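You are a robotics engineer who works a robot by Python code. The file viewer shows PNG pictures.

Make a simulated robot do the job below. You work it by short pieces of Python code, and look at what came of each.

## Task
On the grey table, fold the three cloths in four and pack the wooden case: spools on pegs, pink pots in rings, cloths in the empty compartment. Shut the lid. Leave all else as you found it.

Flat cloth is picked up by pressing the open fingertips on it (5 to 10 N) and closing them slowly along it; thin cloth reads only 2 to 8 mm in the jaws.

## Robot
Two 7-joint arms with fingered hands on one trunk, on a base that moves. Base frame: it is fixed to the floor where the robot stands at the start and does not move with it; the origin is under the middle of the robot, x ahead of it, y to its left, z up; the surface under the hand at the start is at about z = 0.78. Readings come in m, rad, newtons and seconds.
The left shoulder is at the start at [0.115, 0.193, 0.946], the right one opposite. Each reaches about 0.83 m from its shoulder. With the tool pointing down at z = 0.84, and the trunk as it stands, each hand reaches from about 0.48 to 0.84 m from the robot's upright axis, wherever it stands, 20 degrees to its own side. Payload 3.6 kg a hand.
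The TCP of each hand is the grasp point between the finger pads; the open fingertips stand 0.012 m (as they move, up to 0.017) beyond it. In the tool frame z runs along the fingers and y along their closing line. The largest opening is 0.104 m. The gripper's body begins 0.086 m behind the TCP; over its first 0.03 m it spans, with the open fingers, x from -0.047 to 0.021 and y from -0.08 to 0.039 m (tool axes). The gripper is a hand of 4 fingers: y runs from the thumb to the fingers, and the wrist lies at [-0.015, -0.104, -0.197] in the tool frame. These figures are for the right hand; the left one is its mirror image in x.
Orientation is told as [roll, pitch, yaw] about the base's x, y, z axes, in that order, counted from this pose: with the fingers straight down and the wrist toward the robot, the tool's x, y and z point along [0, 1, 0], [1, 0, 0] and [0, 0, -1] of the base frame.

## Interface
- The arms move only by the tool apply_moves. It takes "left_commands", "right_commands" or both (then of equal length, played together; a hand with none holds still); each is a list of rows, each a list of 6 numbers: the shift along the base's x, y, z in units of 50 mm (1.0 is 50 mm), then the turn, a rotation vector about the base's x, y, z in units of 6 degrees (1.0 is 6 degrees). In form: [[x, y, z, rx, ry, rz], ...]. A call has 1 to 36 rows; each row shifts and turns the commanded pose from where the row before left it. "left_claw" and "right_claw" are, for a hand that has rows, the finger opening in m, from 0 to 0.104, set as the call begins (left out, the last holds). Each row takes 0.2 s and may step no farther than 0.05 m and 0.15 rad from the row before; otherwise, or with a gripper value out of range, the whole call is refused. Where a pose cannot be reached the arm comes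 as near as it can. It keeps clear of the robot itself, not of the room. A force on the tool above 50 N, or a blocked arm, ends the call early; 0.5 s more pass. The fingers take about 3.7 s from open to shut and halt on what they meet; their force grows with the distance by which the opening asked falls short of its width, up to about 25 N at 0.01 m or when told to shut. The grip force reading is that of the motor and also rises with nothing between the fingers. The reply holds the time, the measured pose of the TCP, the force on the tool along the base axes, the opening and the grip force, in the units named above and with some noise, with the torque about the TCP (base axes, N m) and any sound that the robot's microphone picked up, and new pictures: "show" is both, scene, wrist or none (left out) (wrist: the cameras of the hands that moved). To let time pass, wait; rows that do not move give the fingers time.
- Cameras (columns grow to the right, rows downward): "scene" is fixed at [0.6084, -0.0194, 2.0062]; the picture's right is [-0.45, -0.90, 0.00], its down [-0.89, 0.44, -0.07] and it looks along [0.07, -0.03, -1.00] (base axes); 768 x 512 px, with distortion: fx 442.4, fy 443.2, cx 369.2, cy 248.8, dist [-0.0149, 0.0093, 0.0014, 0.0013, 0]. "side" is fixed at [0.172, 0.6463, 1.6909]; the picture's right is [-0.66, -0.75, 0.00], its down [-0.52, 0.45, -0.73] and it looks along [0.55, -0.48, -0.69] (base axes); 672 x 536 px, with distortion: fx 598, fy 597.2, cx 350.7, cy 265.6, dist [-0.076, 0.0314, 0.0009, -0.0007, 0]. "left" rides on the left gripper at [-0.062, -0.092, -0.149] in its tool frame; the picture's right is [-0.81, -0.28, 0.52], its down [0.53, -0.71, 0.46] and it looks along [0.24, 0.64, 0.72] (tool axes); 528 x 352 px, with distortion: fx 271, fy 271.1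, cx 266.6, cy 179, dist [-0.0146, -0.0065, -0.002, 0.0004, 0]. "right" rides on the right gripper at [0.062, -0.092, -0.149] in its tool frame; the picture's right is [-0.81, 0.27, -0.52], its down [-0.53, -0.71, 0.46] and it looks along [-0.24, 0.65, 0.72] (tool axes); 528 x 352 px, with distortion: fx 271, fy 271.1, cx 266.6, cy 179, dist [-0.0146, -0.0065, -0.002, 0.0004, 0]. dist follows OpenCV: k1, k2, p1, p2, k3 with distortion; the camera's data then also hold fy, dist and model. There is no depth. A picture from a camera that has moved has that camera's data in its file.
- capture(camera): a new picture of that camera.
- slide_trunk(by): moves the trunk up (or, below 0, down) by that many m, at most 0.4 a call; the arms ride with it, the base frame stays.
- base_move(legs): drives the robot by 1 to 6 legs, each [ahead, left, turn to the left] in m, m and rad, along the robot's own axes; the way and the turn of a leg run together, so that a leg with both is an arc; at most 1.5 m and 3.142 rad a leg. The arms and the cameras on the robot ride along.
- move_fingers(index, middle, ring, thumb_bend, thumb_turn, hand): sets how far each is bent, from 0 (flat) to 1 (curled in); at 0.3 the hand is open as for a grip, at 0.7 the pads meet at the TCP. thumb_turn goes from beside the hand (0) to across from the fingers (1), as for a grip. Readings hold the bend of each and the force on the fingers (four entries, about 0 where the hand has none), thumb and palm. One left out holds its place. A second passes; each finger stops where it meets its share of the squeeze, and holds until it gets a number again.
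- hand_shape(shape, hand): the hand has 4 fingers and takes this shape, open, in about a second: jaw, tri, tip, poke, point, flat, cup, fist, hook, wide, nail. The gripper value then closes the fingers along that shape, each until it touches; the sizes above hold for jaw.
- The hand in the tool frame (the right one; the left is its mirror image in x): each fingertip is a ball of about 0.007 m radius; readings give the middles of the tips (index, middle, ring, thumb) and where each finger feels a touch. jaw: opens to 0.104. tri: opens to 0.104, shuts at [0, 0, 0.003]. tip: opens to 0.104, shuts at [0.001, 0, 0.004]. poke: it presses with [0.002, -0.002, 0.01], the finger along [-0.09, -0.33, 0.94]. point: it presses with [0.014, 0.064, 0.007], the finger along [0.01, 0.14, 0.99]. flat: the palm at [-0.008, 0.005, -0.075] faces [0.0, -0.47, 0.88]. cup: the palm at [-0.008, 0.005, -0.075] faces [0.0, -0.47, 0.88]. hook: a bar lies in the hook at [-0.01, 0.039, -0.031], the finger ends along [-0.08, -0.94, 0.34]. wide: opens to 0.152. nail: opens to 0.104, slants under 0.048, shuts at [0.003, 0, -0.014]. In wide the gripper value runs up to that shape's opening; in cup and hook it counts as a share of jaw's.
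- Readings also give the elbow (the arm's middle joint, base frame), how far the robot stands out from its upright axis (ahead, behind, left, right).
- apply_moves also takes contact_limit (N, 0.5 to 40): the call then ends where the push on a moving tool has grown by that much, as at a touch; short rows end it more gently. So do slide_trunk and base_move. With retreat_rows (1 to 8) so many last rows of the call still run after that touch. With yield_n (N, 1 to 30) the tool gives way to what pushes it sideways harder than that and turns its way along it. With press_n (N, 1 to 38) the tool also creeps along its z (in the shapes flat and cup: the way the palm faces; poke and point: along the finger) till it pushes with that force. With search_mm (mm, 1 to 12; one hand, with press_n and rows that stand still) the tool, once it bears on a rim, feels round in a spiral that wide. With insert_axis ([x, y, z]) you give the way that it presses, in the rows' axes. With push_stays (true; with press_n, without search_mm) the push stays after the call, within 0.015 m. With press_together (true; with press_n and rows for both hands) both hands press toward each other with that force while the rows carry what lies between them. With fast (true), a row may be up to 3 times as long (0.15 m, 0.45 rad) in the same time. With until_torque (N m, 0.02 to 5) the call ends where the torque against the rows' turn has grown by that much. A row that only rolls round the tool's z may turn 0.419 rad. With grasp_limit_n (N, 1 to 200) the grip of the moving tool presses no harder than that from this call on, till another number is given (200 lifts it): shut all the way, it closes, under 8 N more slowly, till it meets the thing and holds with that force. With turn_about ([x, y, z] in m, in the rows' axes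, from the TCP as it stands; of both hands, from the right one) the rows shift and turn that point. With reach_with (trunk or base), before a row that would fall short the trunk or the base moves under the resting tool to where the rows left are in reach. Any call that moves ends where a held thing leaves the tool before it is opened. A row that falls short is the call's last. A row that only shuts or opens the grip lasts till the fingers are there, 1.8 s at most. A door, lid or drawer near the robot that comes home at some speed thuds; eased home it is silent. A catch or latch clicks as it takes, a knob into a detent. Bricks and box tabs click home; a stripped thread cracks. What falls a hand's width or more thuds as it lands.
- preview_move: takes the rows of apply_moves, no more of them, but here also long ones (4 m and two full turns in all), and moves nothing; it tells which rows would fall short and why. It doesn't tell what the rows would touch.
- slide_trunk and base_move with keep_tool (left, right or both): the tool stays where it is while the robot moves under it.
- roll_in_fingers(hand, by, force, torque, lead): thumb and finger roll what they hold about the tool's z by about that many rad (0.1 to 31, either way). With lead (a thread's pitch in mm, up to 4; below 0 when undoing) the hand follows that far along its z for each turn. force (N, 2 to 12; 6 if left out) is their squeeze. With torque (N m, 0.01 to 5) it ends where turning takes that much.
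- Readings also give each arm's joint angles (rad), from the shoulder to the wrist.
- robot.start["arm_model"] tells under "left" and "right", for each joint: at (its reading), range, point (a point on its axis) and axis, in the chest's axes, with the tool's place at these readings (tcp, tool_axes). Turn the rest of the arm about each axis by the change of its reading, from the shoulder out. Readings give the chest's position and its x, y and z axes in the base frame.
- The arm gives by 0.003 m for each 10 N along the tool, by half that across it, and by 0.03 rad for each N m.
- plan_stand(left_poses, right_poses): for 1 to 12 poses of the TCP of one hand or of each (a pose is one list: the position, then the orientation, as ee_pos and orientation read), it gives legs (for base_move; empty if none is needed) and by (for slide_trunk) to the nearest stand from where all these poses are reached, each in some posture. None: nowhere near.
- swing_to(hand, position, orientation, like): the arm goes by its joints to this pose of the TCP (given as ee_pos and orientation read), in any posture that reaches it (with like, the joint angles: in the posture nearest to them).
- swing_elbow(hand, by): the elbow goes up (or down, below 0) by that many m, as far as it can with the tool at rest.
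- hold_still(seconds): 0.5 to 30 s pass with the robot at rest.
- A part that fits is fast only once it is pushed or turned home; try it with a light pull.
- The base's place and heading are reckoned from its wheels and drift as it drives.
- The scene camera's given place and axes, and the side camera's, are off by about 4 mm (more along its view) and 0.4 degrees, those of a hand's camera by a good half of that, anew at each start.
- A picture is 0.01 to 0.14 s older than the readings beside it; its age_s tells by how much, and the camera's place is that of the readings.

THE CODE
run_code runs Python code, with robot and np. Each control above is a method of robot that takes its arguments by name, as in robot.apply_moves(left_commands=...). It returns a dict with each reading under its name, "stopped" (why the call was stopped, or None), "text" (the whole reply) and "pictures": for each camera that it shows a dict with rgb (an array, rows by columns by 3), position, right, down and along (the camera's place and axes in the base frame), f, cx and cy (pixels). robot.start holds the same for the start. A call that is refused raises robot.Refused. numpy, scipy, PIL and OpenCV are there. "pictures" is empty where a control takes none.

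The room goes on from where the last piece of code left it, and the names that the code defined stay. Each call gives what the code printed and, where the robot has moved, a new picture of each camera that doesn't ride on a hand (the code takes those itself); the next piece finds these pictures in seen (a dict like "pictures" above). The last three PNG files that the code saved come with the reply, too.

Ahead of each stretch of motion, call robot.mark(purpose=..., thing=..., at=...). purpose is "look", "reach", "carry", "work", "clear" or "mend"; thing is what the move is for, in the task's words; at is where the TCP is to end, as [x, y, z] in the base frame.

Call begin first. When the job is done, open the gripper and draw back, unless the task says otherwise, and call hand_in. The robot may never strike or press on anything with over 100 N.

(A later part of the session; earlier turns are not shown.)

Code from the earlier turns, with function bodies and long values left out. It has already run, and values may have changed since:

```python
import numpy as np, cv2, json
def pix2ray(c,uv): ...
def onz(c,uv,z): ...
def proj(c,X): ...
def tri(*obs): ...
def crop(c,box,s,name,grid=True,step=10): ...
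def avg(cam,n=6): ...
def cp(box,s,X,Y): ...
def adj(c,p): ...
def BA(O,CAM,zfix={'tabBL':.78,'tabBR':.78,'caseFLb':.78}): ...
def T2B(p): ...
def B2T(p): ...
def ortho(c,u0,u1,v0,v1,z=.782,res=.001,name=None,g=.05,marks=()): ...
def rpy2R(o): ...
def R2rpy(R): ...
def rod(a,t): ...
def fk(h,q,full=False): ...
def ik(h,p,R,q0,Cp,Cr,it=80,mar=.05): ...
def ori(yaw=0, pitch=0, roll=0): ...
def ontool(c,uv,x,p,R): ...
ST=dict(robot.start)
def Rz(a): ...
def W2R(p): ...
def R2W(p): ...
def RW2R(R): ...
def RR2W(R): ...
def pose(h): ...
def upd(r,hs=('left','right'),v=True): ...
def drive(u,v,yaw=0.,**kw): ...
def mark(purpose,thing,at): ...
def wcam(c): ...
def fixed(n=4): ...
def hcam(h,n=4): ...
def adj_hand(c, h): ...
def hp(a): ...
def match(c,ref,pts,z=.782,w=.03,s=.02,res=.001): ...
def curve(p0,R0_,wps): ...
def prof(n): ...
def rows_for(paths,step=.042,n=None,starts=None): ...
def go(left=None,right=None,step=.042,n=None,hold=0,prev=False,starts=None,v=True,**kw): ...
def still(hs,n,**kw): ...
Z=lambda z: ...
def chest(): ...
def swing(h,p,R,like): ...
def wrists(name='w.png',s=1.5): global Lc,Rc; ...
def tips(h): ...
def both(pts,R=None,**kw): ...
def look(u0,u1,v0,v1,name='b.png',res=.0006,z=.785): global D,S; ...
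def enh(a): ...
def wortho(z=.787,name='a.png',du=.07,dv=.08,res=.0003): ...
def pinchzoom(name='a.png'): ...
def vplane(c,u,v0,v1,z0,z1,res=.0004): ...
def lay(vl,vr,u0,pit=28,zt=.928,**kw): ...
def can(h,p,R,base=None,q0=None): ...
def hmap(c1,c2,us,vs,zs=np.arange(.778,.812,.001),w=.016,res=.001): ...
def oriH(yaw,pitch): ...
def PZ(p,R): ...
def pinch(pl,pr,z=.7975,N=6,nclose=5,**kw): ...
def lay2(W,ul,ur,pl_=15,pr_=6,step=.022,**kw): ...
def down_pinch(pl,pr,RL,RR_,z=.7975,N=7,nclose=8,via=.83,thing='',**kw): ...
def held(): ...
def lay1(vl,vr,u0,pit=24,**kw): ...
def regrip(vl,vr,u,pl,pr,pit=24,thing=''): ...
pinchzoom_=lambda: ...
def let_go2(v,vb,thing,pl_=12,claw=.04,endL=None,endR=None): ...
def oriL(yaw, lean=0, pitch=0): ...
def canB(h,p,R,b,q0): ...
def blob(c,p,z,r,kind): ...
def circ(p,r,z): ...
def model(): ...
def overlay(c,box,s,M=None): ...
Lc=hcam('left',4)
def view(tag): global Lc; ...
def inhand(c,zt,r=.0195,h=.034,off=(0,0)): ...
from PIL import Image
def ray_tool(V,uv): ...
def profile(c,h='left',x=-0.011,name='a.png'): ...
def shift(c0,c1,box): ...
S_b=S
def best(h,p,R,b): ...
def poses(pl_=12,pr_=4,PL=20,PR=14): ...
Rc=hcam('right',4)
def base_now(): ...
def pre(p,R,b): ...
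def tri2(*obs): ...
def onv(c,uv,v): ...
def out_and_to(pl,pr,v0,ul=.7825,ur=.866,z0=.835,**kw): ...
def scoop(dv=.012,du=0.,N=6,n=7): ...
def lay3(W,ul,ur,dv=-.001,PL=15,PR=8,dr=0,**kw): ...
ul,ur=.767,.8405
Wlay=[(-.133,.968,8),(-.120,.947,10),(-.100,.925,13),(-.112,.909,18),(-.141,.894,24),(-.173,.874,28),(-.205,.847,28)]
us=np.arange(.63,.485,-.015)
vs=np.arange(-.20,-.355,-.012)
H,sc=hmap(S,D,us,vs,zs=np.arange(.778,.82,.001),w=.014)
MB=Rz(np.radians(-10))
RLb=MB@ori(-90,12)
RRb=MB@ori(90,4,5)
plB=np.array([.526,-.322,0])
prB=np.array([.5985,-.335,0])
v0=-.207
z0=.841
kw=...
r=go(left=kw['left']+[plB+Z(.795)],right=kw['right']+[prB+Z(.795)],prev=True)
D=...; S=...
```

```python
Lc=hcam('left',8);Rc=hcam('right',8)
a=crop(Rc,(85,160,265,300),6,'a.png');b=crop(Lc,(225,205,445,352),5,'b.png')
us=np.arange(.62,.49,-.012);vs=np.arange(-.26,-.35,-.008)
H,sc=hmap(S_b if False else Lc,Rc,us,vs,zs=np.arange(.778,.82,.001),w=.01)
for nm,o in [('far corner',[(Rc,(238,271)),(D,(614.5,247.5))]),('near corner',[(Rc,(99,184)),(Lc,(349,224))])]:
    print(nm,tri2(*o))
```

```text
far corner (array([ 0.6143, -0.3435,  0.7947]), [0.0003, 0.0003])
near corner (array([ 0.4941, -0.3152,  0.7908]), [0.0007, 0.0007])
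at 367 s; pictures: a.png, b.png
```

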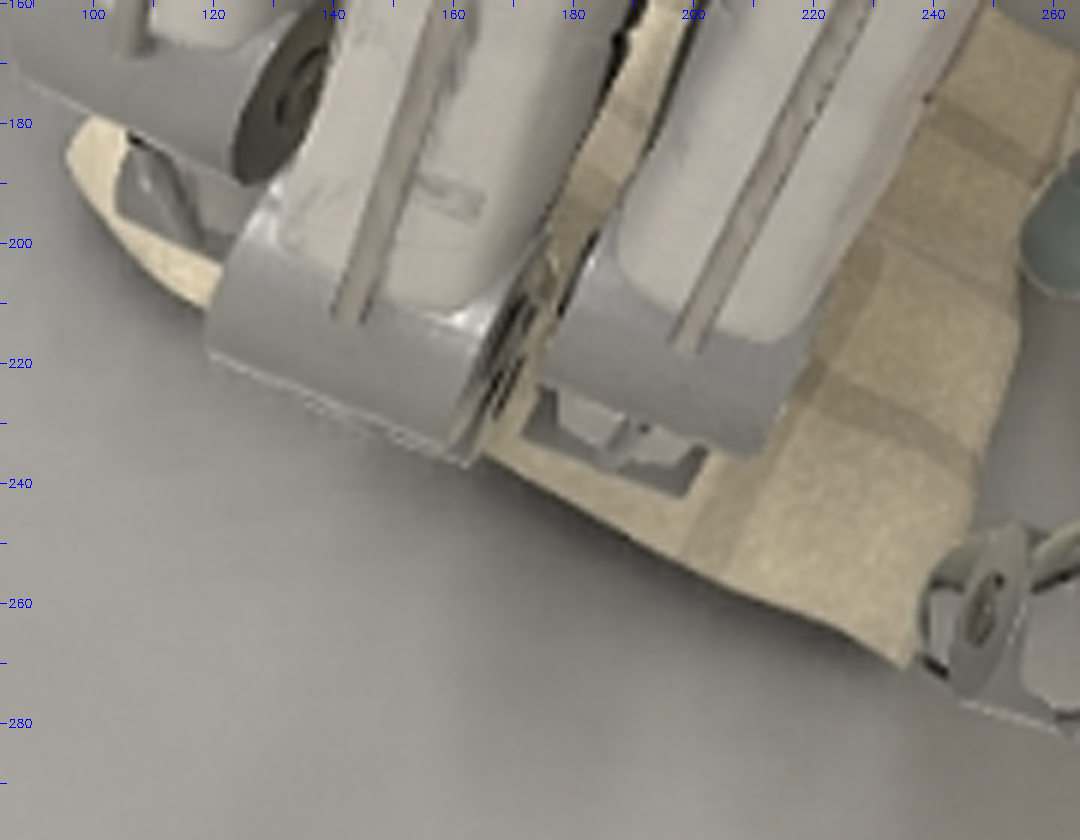

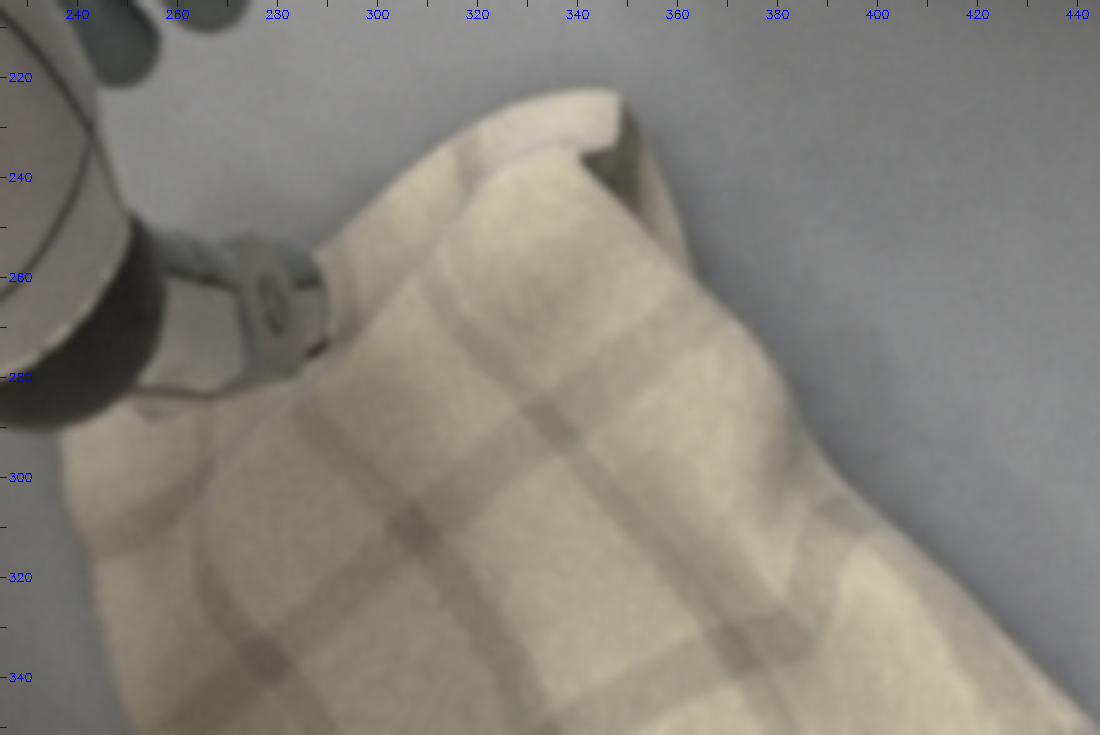

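```python
nB=MB@np.array([0,1.,0])
plB=np.array([.526,-.3305,0])+.0125*nB;prB=np.array([.598,-.341,0])+.0125*nB
print(plB,prB)
mark('reach','cloth',prB+Z(.7965))
go(left=[(plB+Z(.825),RLb),plB+Z(.7965)],right=[(prB+Z(.825),RRb),prB+Z(.797)],n=6,left_claw=.047,right_claw=.047)
wrists();pinchzoom('b.png');print(tips('left').round(4),tips('right').round(4))
```

```text
[ 0.5281706 -0.3181899  0.       ] [ 0.6001706 -0.3286899  0.       ]
t 368.6 stopped None
  left [ 0.5286 -0.3181  0.7968] [  12.3    0.  -100. ] F [-0.4  0.4 -0.1] w 0.045 g 0.0 ff [0.0, 0.1, 0.1, 0.1, 0.0, 0.0] q [ 2.44  0.09 -1.54  2.03  1.53 -0.9  -0.01]
  right [ 0.6007 -0.3282  0.7975] [-3.8 -4.9 80.1] F [-0.9  0.2 -0.4] w 0.0443 g 0.0 ff [0.0, 0.0, 0.0, 0.1, 0.0, 0.0] q [ 1.96  1.62 -1.09  2.36  1.97 -0.98 -0.53]
  extra {"left joints allow a turn about the tool's z of": [1.571, -1.222], "right joints allow a turn about the tool's z of": [0.349, -2.967]}
[[ 0.5182 -0.3476  0.7918]
 [ 0.5347 -0.3507  0.7955]
 [ 0.5496 -0.3527  0.8025]
 [ 0.5346 -0.2884  0.7933]] [[ 0.6006 -0.2979  0.7959]
 [ 0.6167 -0.299   0.7969]
 [ 0.6345 -0.3029  0.8012]
 [ 0.5959 -0.3584  0.7919]]
at 370 s; pictures: scene, side, w.png, b.png
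```

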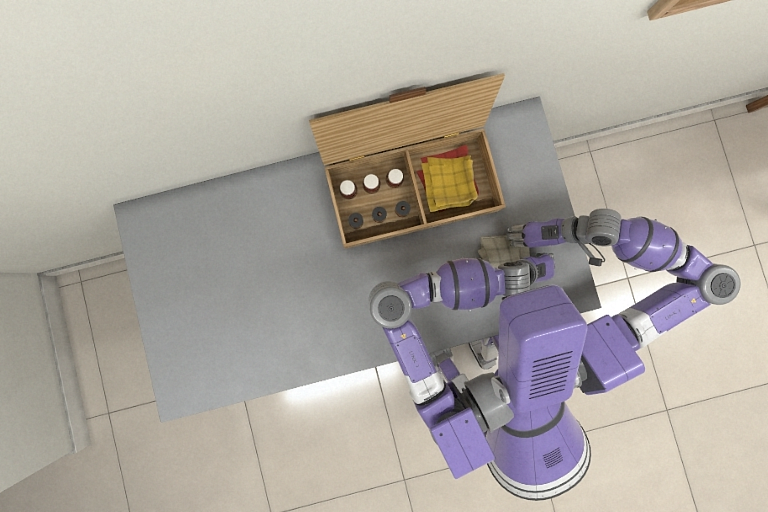

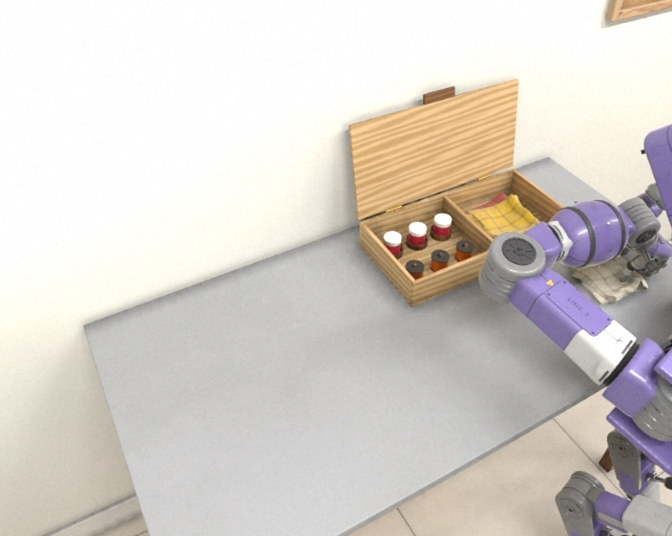

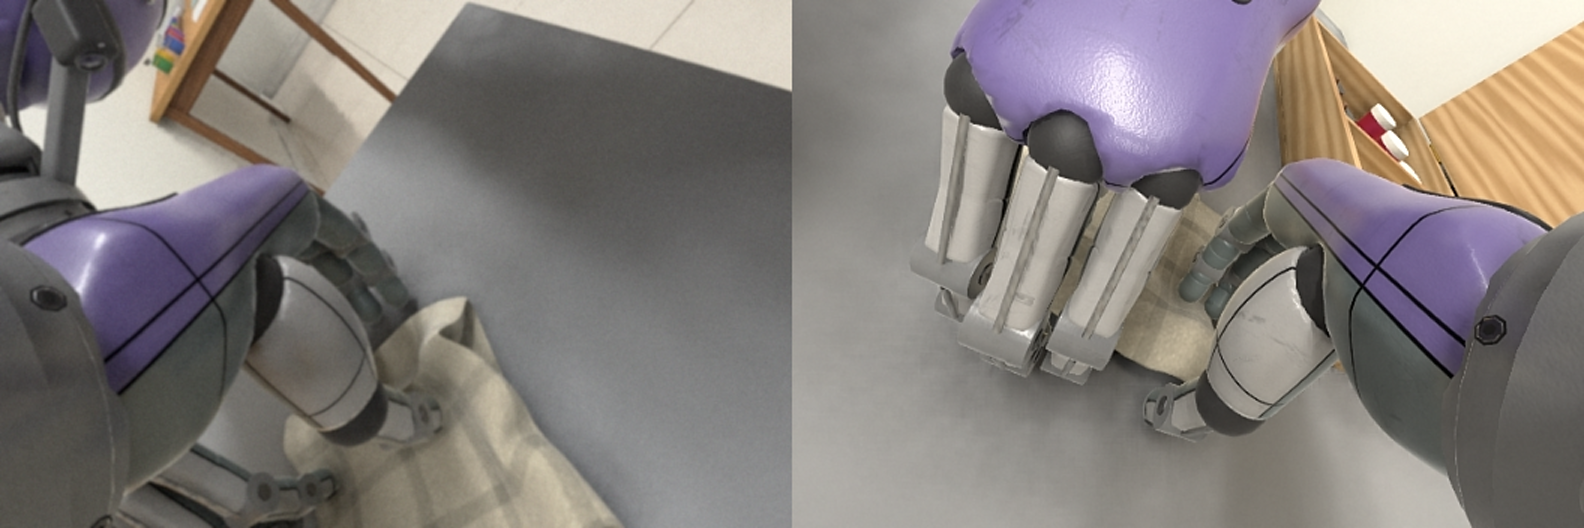

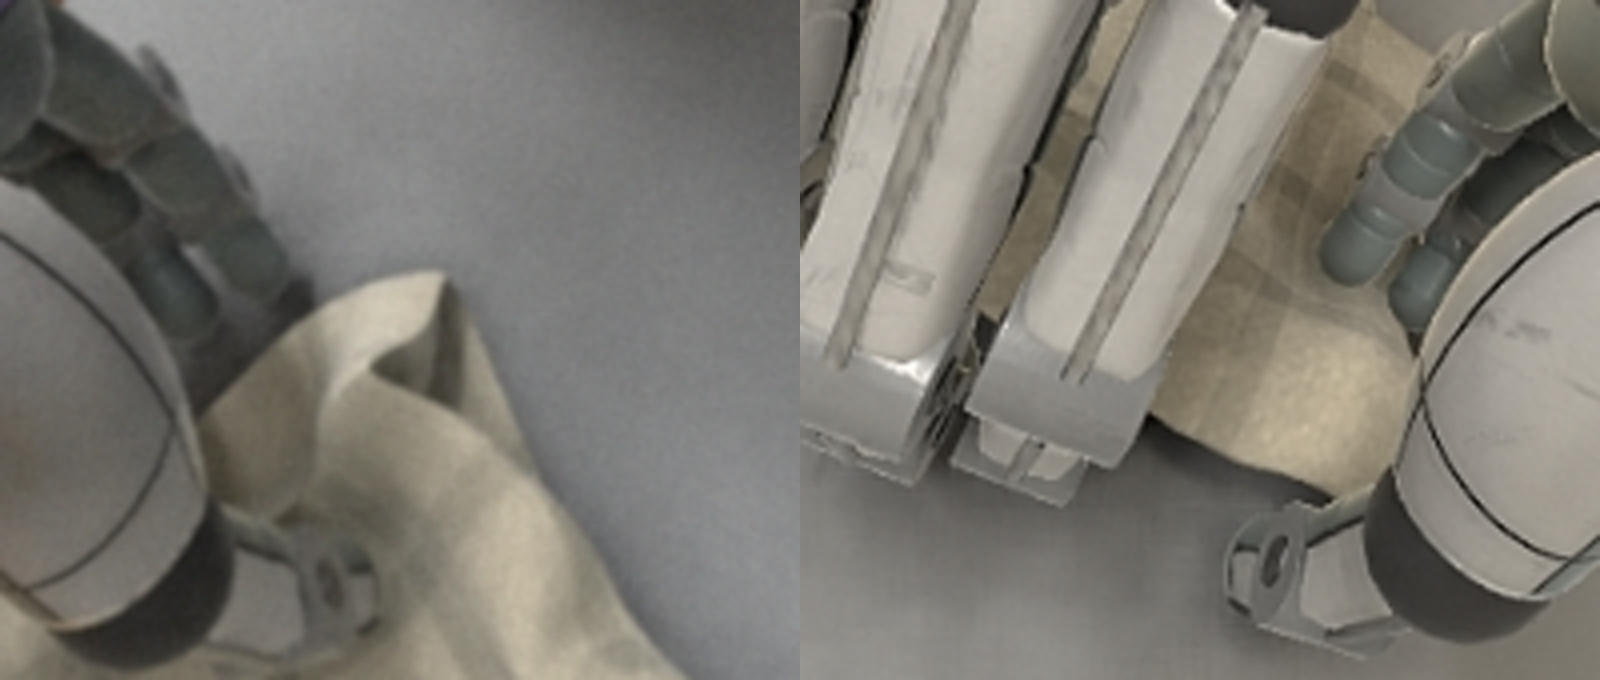

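```python
mark('work','cloth',prB+.017*nB+Z(.794))
still(('left','right'),4,press_n=6)
def scoop(d,w,n,N=6,hold=0):
    d=(RW2R(np.eye(3))@np.array(d,float))/n/.05
    rows=[list(d)+[0,0,0]]*n+[[0]*6]*hold
    return upd(robot.apply_moves(left_commands=rows,right_commands=rows,press_n=N,left_claw=w,right_claw=w))
scoop(.0095*nB,.022,4)
wrists();pinchzoom('b.png')
```

```text
t 370.8 stopped None
  left [ 0.5296 -0.3189  0.7936] [  12.4   -0.2 -100.1] F [-1.9  1.5  8.1] w 0.0464 g 0.0 ff [6.9, 0.0, 0.0, 0.1, 0.1, 0.1] q [ 2.43  0.09 -1.54  2.03  1.52 -0.89 -0.02]
  right [ 0.6005 -0.3281  0.7952] [-3.9 -4.7 80. ] F [-1.  -0.   5.4] w 0.0463 g 0.1 ff [0.1, 0.0, 0.0, 0.0, 5.5, 0.0] q [ 1.95  1.62 -1.1   2.36  1.96 -0.98 -0.53]
  extra {'left_mean force': [-0.76, 1.03, 3.97], 'left_touch': [[-0.009, 0.0318, 0.0129], None, None, None], 'right_mean force': [-1.02, 0.3, 4.08], 'right_touch': [None, None, None, [0.0032, -0.0352, 0.0116]], "left joints allow a turn about the tool's z of": [1.571, -1.222], "right joints allow a turn about the tool's z of": [0.349, -2.967]}
t 372.1 stopped None
  left [ 0.5317 -0.3095  0.7924] [  12.4   -0.1 -100. ] F [-0.7 -0.8  3.4] w 0.0175 g 6.3 ff [0.7, 0.1, 0.0, 0.0, 0.0, 0.0] q [ 2.42  0.13 -1.54  2.05  1.52 -0.89 -0.03]
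  right [ 0.6021 -0.3184  0.7935] [-3.9 -5.1 80.1] F [-1.3 -0.6  4.9] w 0.0176 g 6.5 ff [0.1, 0.0, 0.0, 0.0, 0.1, 0.1] q [ 1.95  1.58 -1.09  2.37  1.93 -0.97 -0.49]
  extra {'left_touch': [[-0.0091, 0.0126, 0.0115], None, None, None], "left joints allow a turn about the tool's z of": [1.571, -1.222], "right joints allow a turn about the tool's z of": [0.349, -2.967]}
at 373 s; pictures: scene, side, w.png, b.png
```

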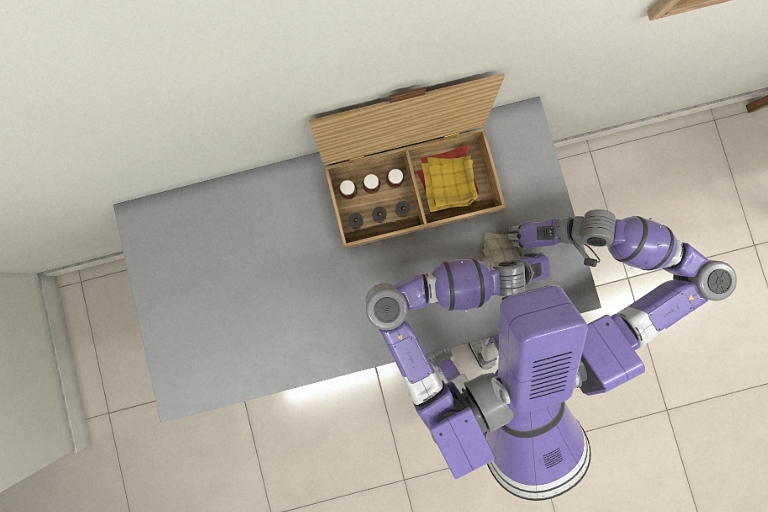

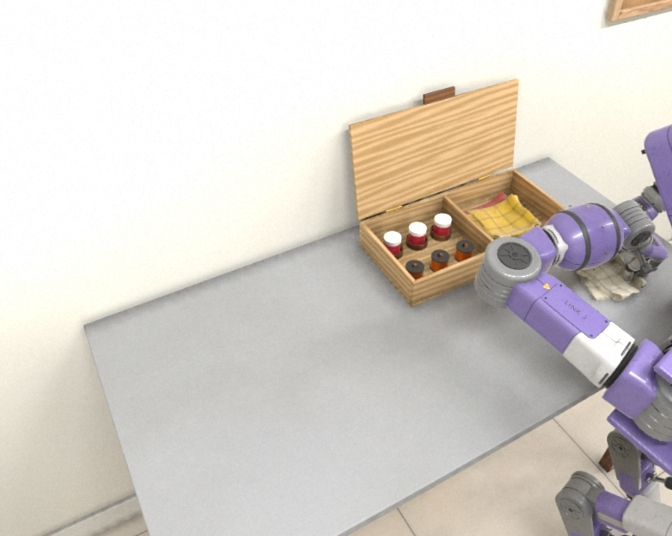

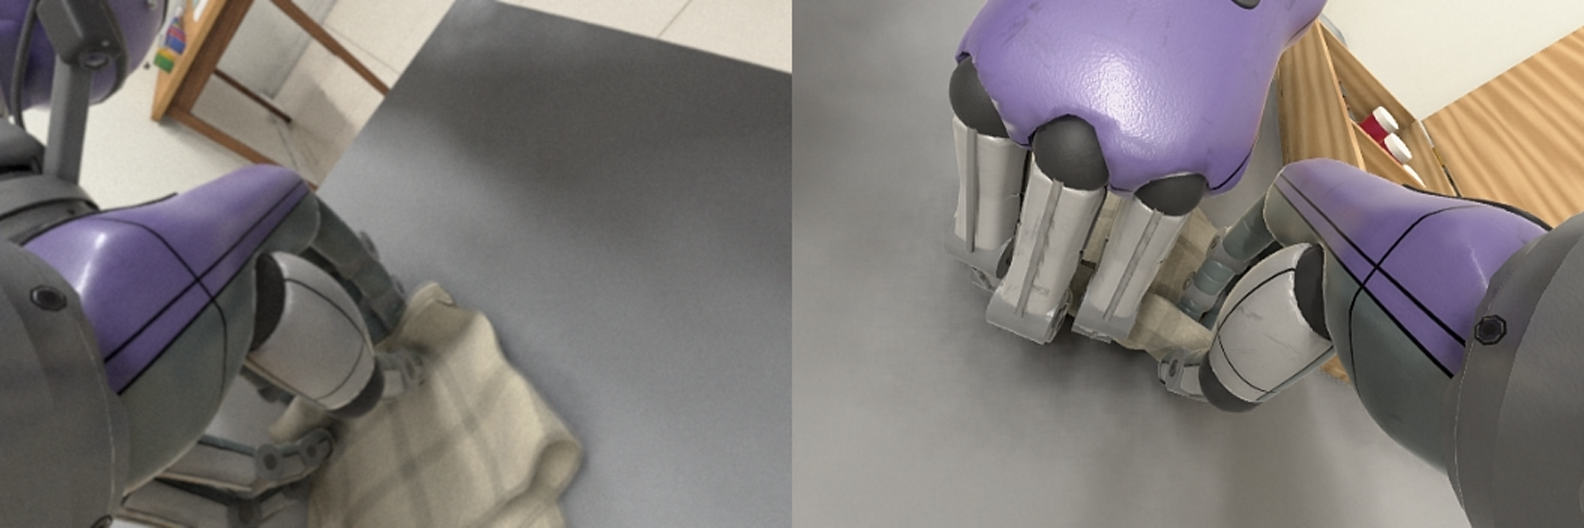

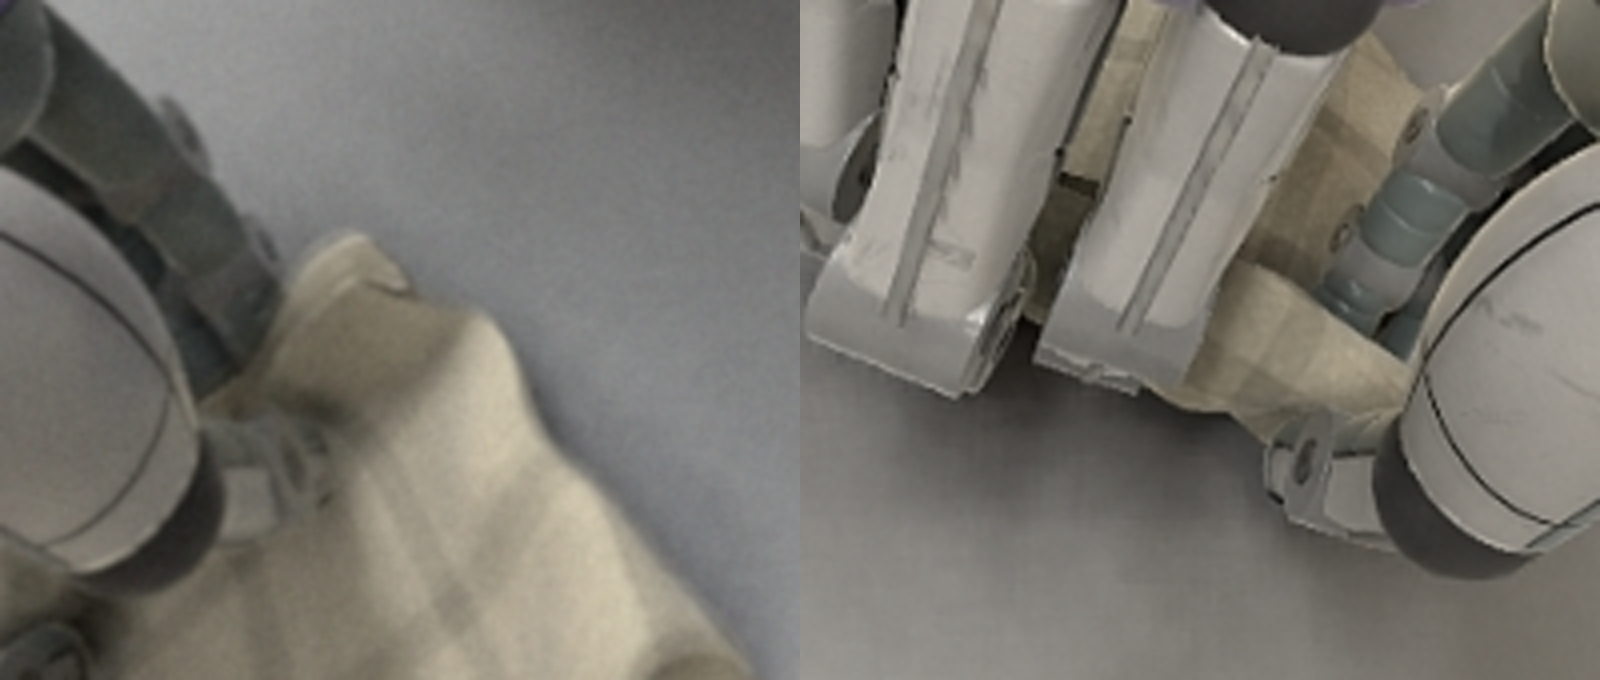

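```python
wrists();S,D=fixed(5)
crop(Lc,(170,170,430,352),4,'b.png')
Image.fromarray(np.hstack([ortho(c,0.47,0.66,-0.38,-0.17,res=.0004,z=.788,g=.02) for c in (S,D,Lc)])).save('a.png')
print(ST['left_width'],ST['right_width'],tips('left').round(4),tips('right').round(4))
```

```text
0.0175 0.0176 [[ 0.5247 -0.3224  0.7878]
 [ 0.5406 -0.3239  0.7918]
 [ 0.5558 -0.3258  0.7972]
 [ 0.5308 -0.3053  0.7945]] [[ 0.5985 -0.305   0.7931]
 [ 0.6158 -0.3067  0.7928]
 [ 0.6321 -0.3115  0.7955]
 [ 0.5995 -0.3247  0.7937]]
at 373 s; pictures: w.png, b.png, a.png
```

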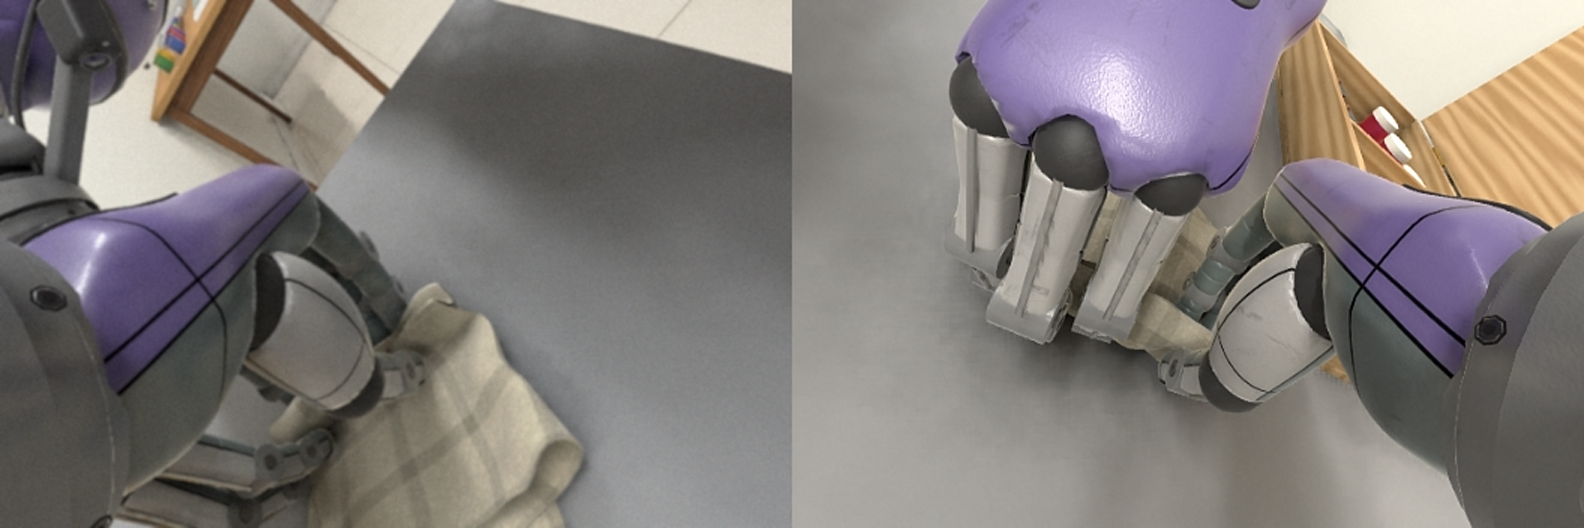

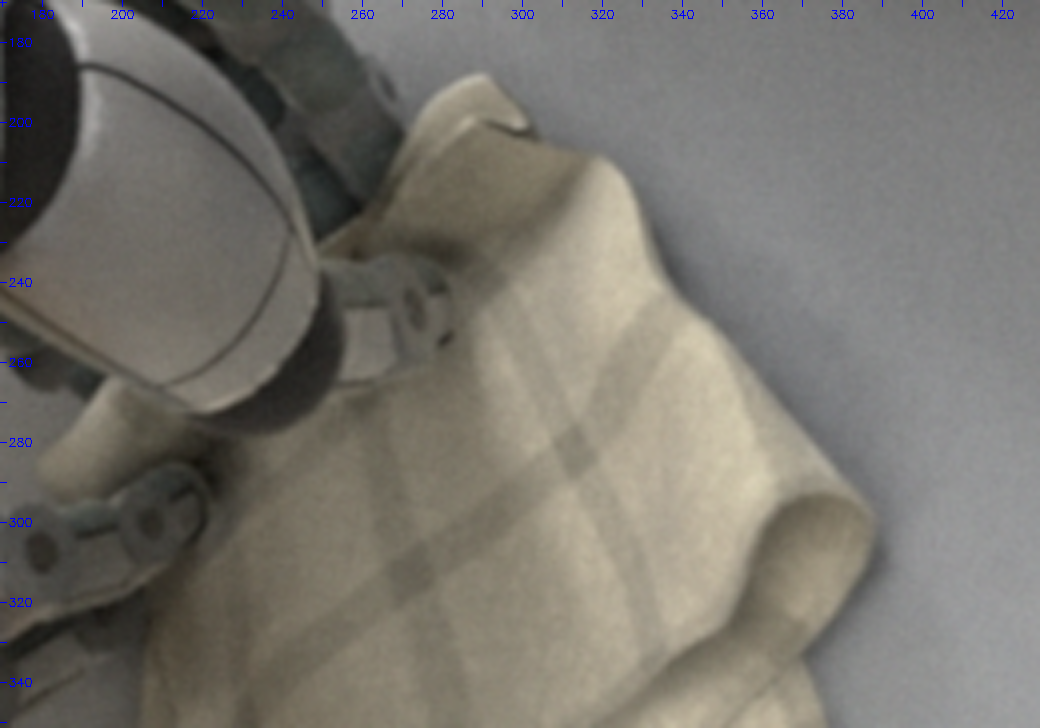

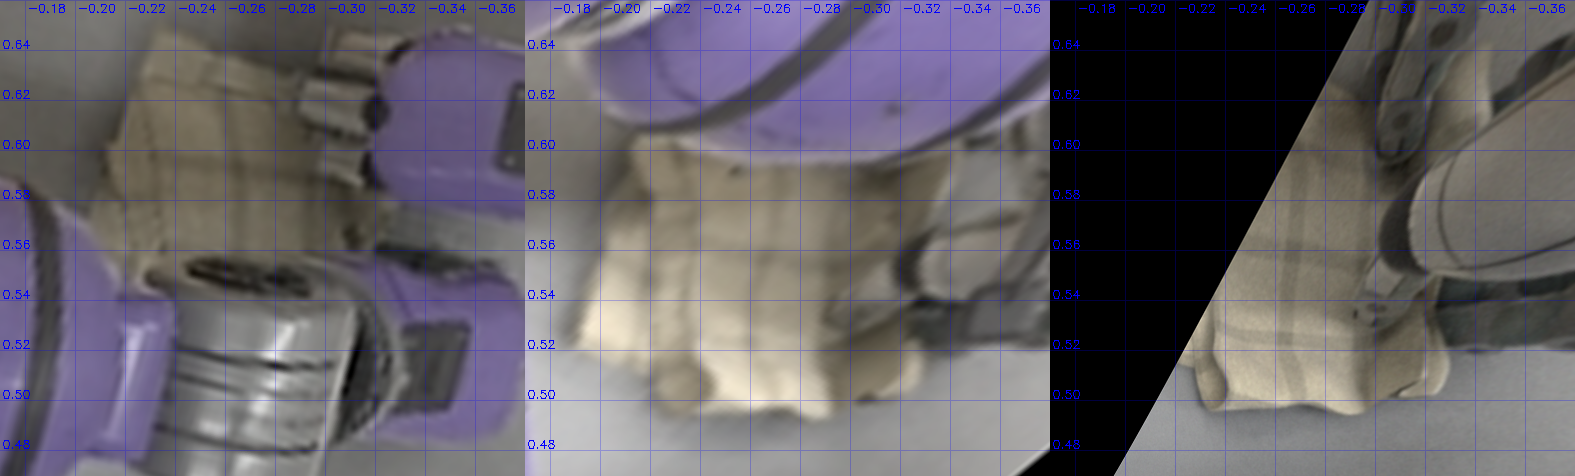

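```python
scoop(.004*nB,0.,3,hold=1)
wrists();pinchzoom('c.png')
pl0=pose('left')[0]*[1,1,0];pr0=pose('right')[0]*[1,1,0];print(pl0,pr0)
if held():
    mark('carry','cloth',[.84,-.2,.855])
    go(left=[(pl0+.006*nB+Z(.826),RLb),(pl0+.024*nB+Z(.856),RLb)],right=[(pr0+.006*nB+Z(.826),RRb),(pr0+.024*nB+Z(.856),RRb)],step=.018)
    wrists()
    crop(Rc,(60,130,330,330),3.6,'a.png');crop(Lc,(160,170,450,352),3.6,'b.png')
```

```text
t 374.1 stopped None
  left [ 0.5335 -0.3066  0.793 ] [  12.5   -0.3 -100. ] F [ 2.5 -1.6  7.2] w 0.0081 g 24.7 ff [6.3, 0.0, 0.1, 0.0, 0.1, 0.1] q [ 2.42  0.14 -1.54  2.05  1.52 -0.89 -0.04]
  right [ 0.6028 -0.3144  0.7941] [-3.9 -5.1 80.1] F [-3.7 -0.8  7.4] w 0.0054 g 25.1 ff [0.0, 0.0, 0.0, 0.0, 0.0, 0.0] q [ 1.95  1.57 -1.09  2.37  1.92 -0.97 -0.47]
  extra {'left_touch': [[-0.0109, 0.0103, 0.011], None, None, None], "left joints allow a turn about the tool's z of": [1.571, -1.222], "right joints allow a turn about the tool's z of": [0.349, -2.967]}
[ 0.53348332 -0.30655626  0.        ] [ 0.60279892 -0.3144168   0.        ]
t 375.5 stopped None
  left [ 0.5375 -0.2811  0.852 ] [  11.8    0.  -100. ] F [ 0.   0.  -0.8] w 0.0041 g 11.4 ff [0.0, 0.1, 0.0, 0.0, 0.0, 0.0] q [ 2.48  0.21 -1.4   2.04  1.72 -1.   -0.14]
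  right [ 0.608  -0.2911  0.8535] [-4.3 -4.9 80.1] F [-1.3  0.4 -0.6] w 0.0025 g 25.2 ff [0.1, 0.1, 0.0, 0.1, 0.1, 0.1] q [ 2.06  1.42 -0.96  2.32  1.95 -1.16 -0.28]
  extra {"left joints allow a turn about the tool's z of": [1.745, -1.047], "right joints allow a turn about the tool's z of": [0.524, -2.967]}
at 376 s; pictures: scene, side, w.png, a.png, b.png
```

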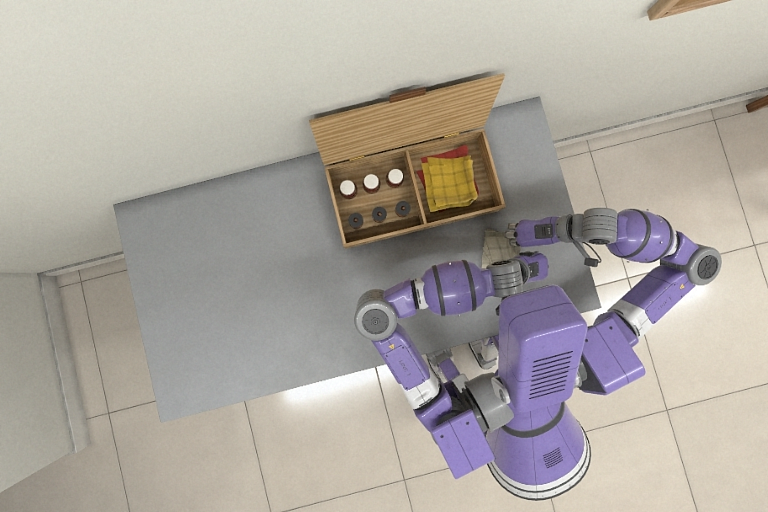

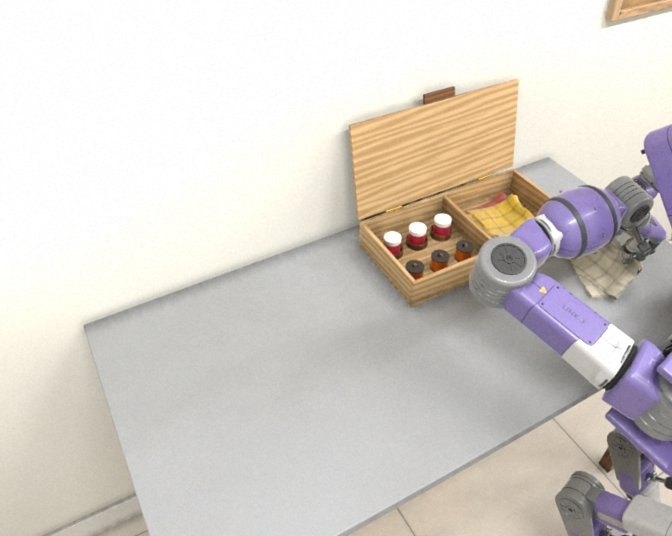

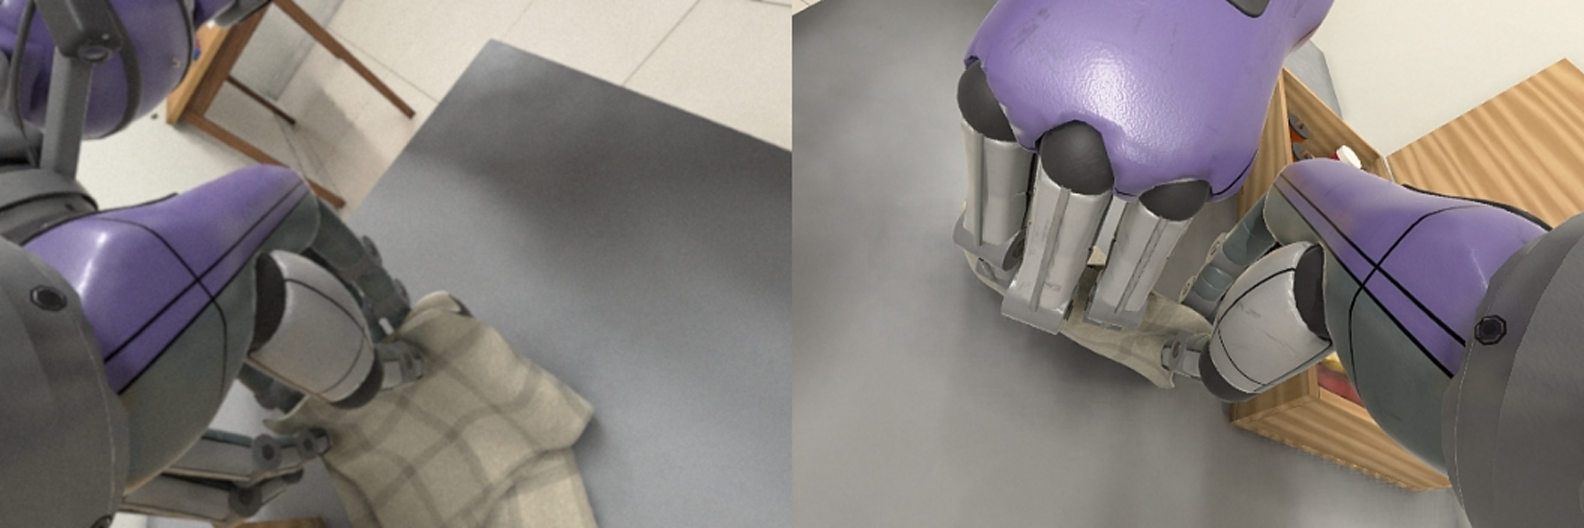

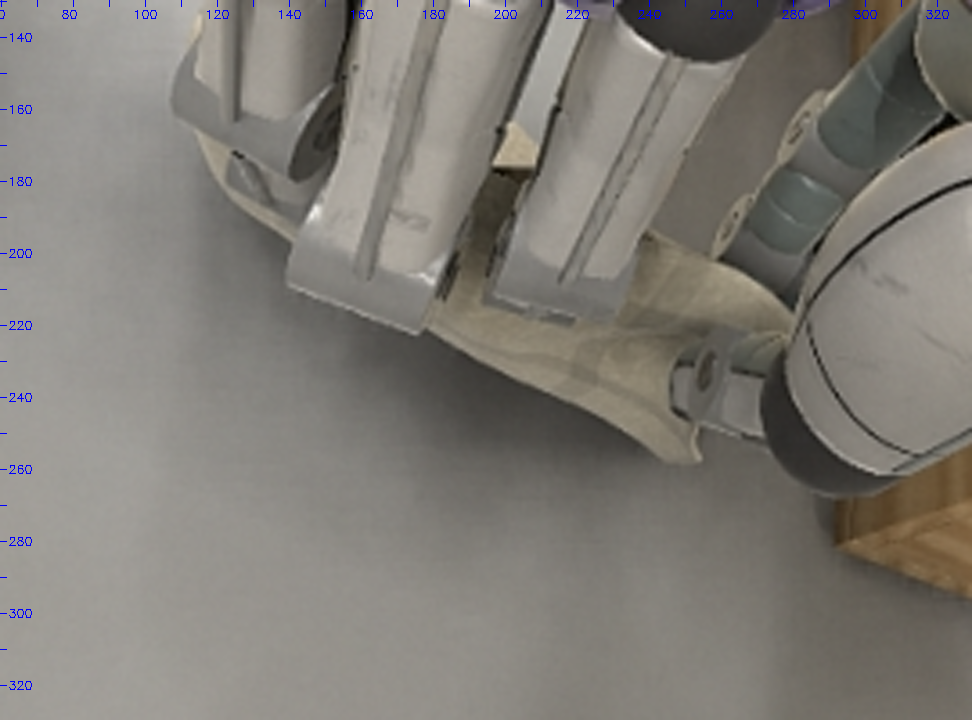

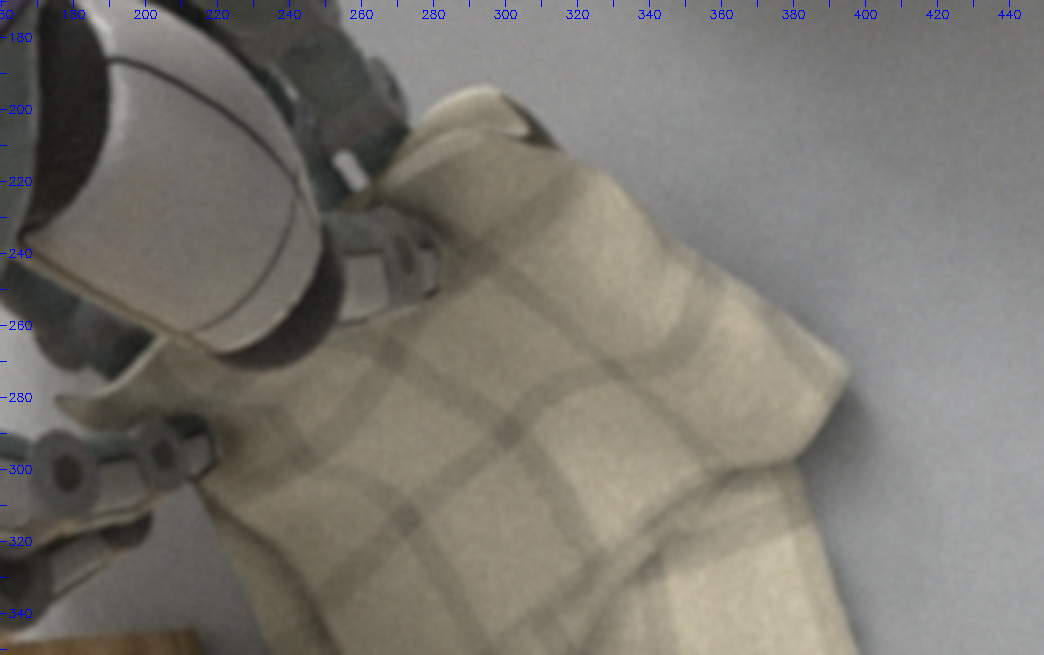

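```python
wrists();S,D=fixed(6)
Image.fromarray(np.hstack([ortho(c,0.47,0.67,-0.36,-0.16,res=.0004,z=.785,g=.02) for c in (S,D,Lc)])).save('a.png')
crop(D,(560,230,660,315),10,'b.png')
print(tips('left').round(4),tips('right').round(4))
```

```text
[[ 0.5311 -0.29    0.8469]
 [ 0.5482 -0.2911  0.8511]
 [ 0.5638 -0.2892  0.8564]
 [ 0.5393 -0.2732  0.8502]] [[ 0.6042 -0.2812  0.8505]
 [ 0.6192 -0.2871  0.8521]
 [ 0.636  -0.2952  0.8543]
 [ 0.6052 -0.297   0.8509]]
at 376 s; pictures: w.png, a.png, b.png
```

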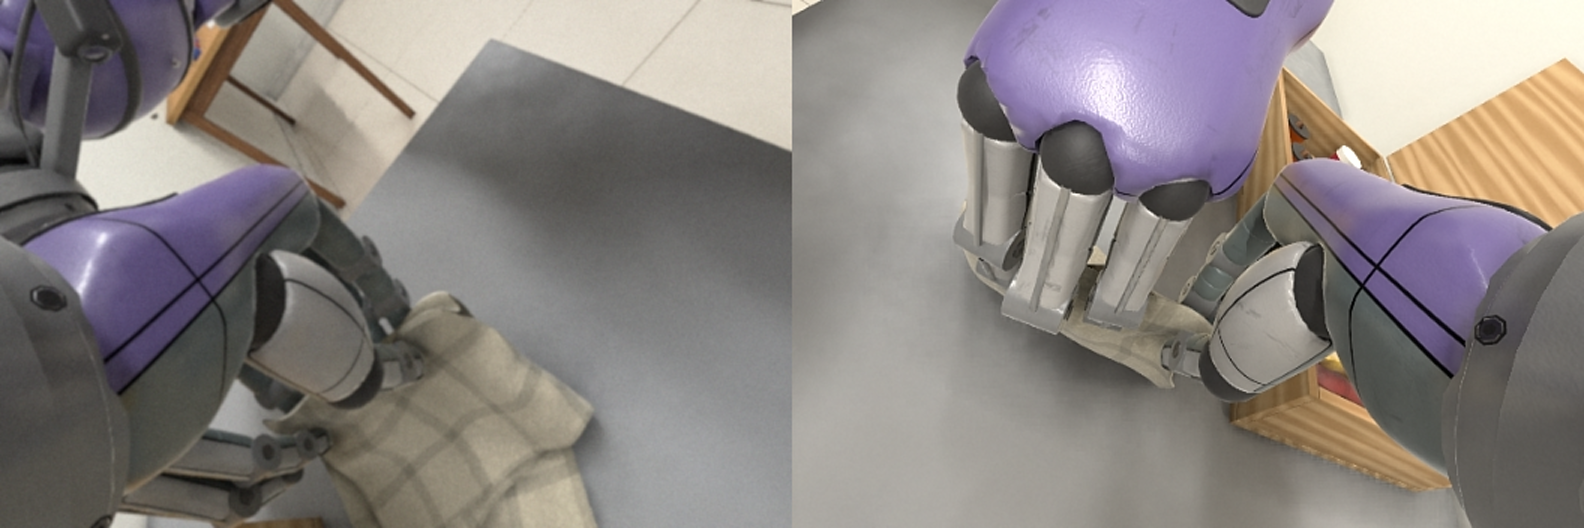

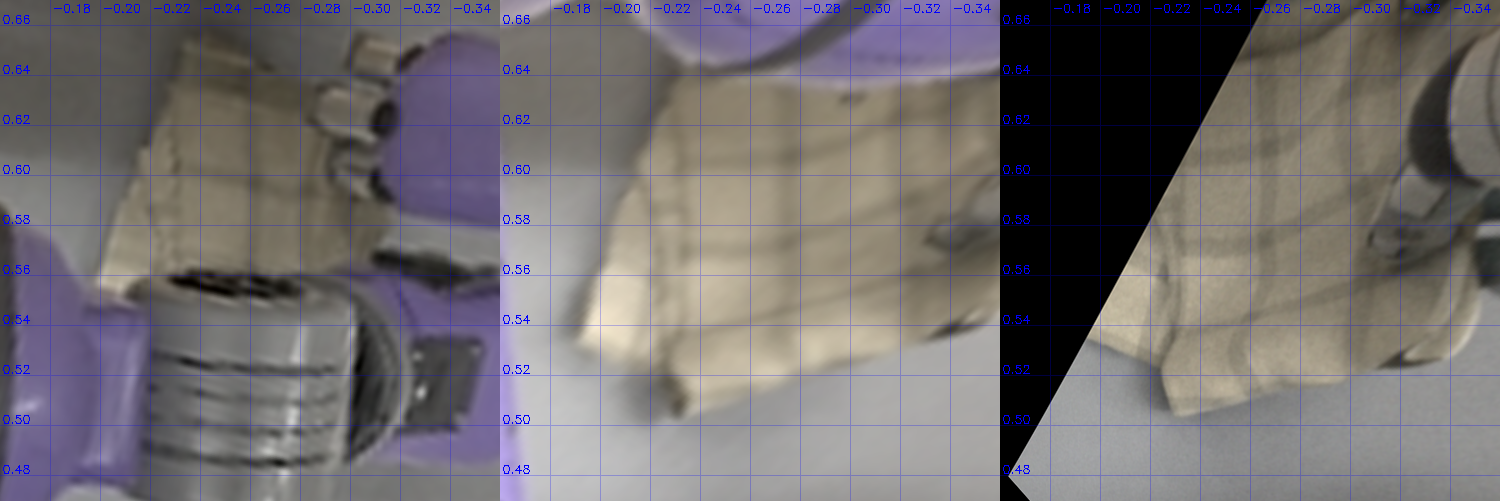

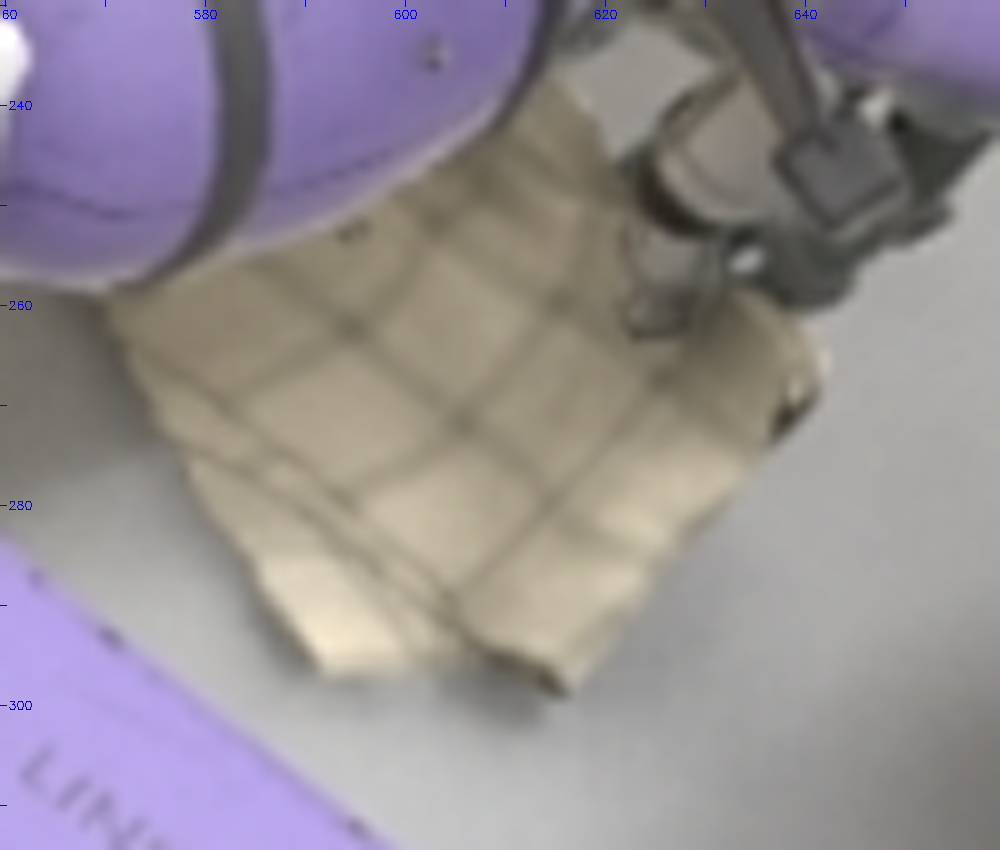

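```python
pl1=pose('left')[0];pr1=pose('right')[0];dU=np.linalg.norm((pr0-pl0)[:2]);print(dU)
c0=(pl1+pr1)/2*[1,1,0]
def two(c,yaw,PL,PR,ro,dr=0):
    M=Rz(np.radians(yaw));h=M@np.array([dU/2,0,0]);c=np.array(c,float)
    return (c-h,M@ori(-90,PL,ro)),(c+h,M@ori(90,PR,ro+dr))
y0=np.degrees(np.arctan2(*(pr0-pl0)[[1,0]]));print(y0)
Wp=[two(c0+.025*nB+Z(.89),-7,12,4,0,4),two(c0+.035*nB+Z(.93),-4,13,6,0,3),two(c0+.04*nB+[.01,0,.972],0,15,8,0,2)]
mark('carry','cloth',[.84,-.2,.855])
r=go(left=[w[0] for w in Wp],right=[w[1] for w in Wp],prev=True,step=.018)
if 'every row' in r['text']:
    go(left=[w[0] for w in Wp],right=[w[1] for w in Wp],step=.018)
    wrists();wrists();S,D=fixed(3)
    crop(Rc,(30,100,330,330),3.6,'a.png');crop(Lc,(160,170,450,352),3.6,'b.png');crop(D,(560,190,670,310),7,'c.png')
```

```text
0.06975987385309694
-6.469828588353962
9 left hand would fall short: row 7, 8, 9 (row 7: the arm would meet the robot's body; short by 0.015 m and 0.035 rad; the last pose is in reach with the trunk moved by 0.05 m; with reach_with the robot looks for a place from which the rows are in reach)
left fingertips at the last pose, as now bent (base frame): [[0.473, -0.365, 0.967], [0.49, -0.367, 0.971], [0.506, -0.367, 0.979], [0.482, -0.349, 0.97]]
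right fingertips at the last pose, as now bent (base frame): [[0.546, -0.36, 0.967], [0.56, -0.366, 0.97], [0.576, -0.374, 0.975], [0.545, -0.376, 0.969]]
at 376 s; pictures: scene, side
```

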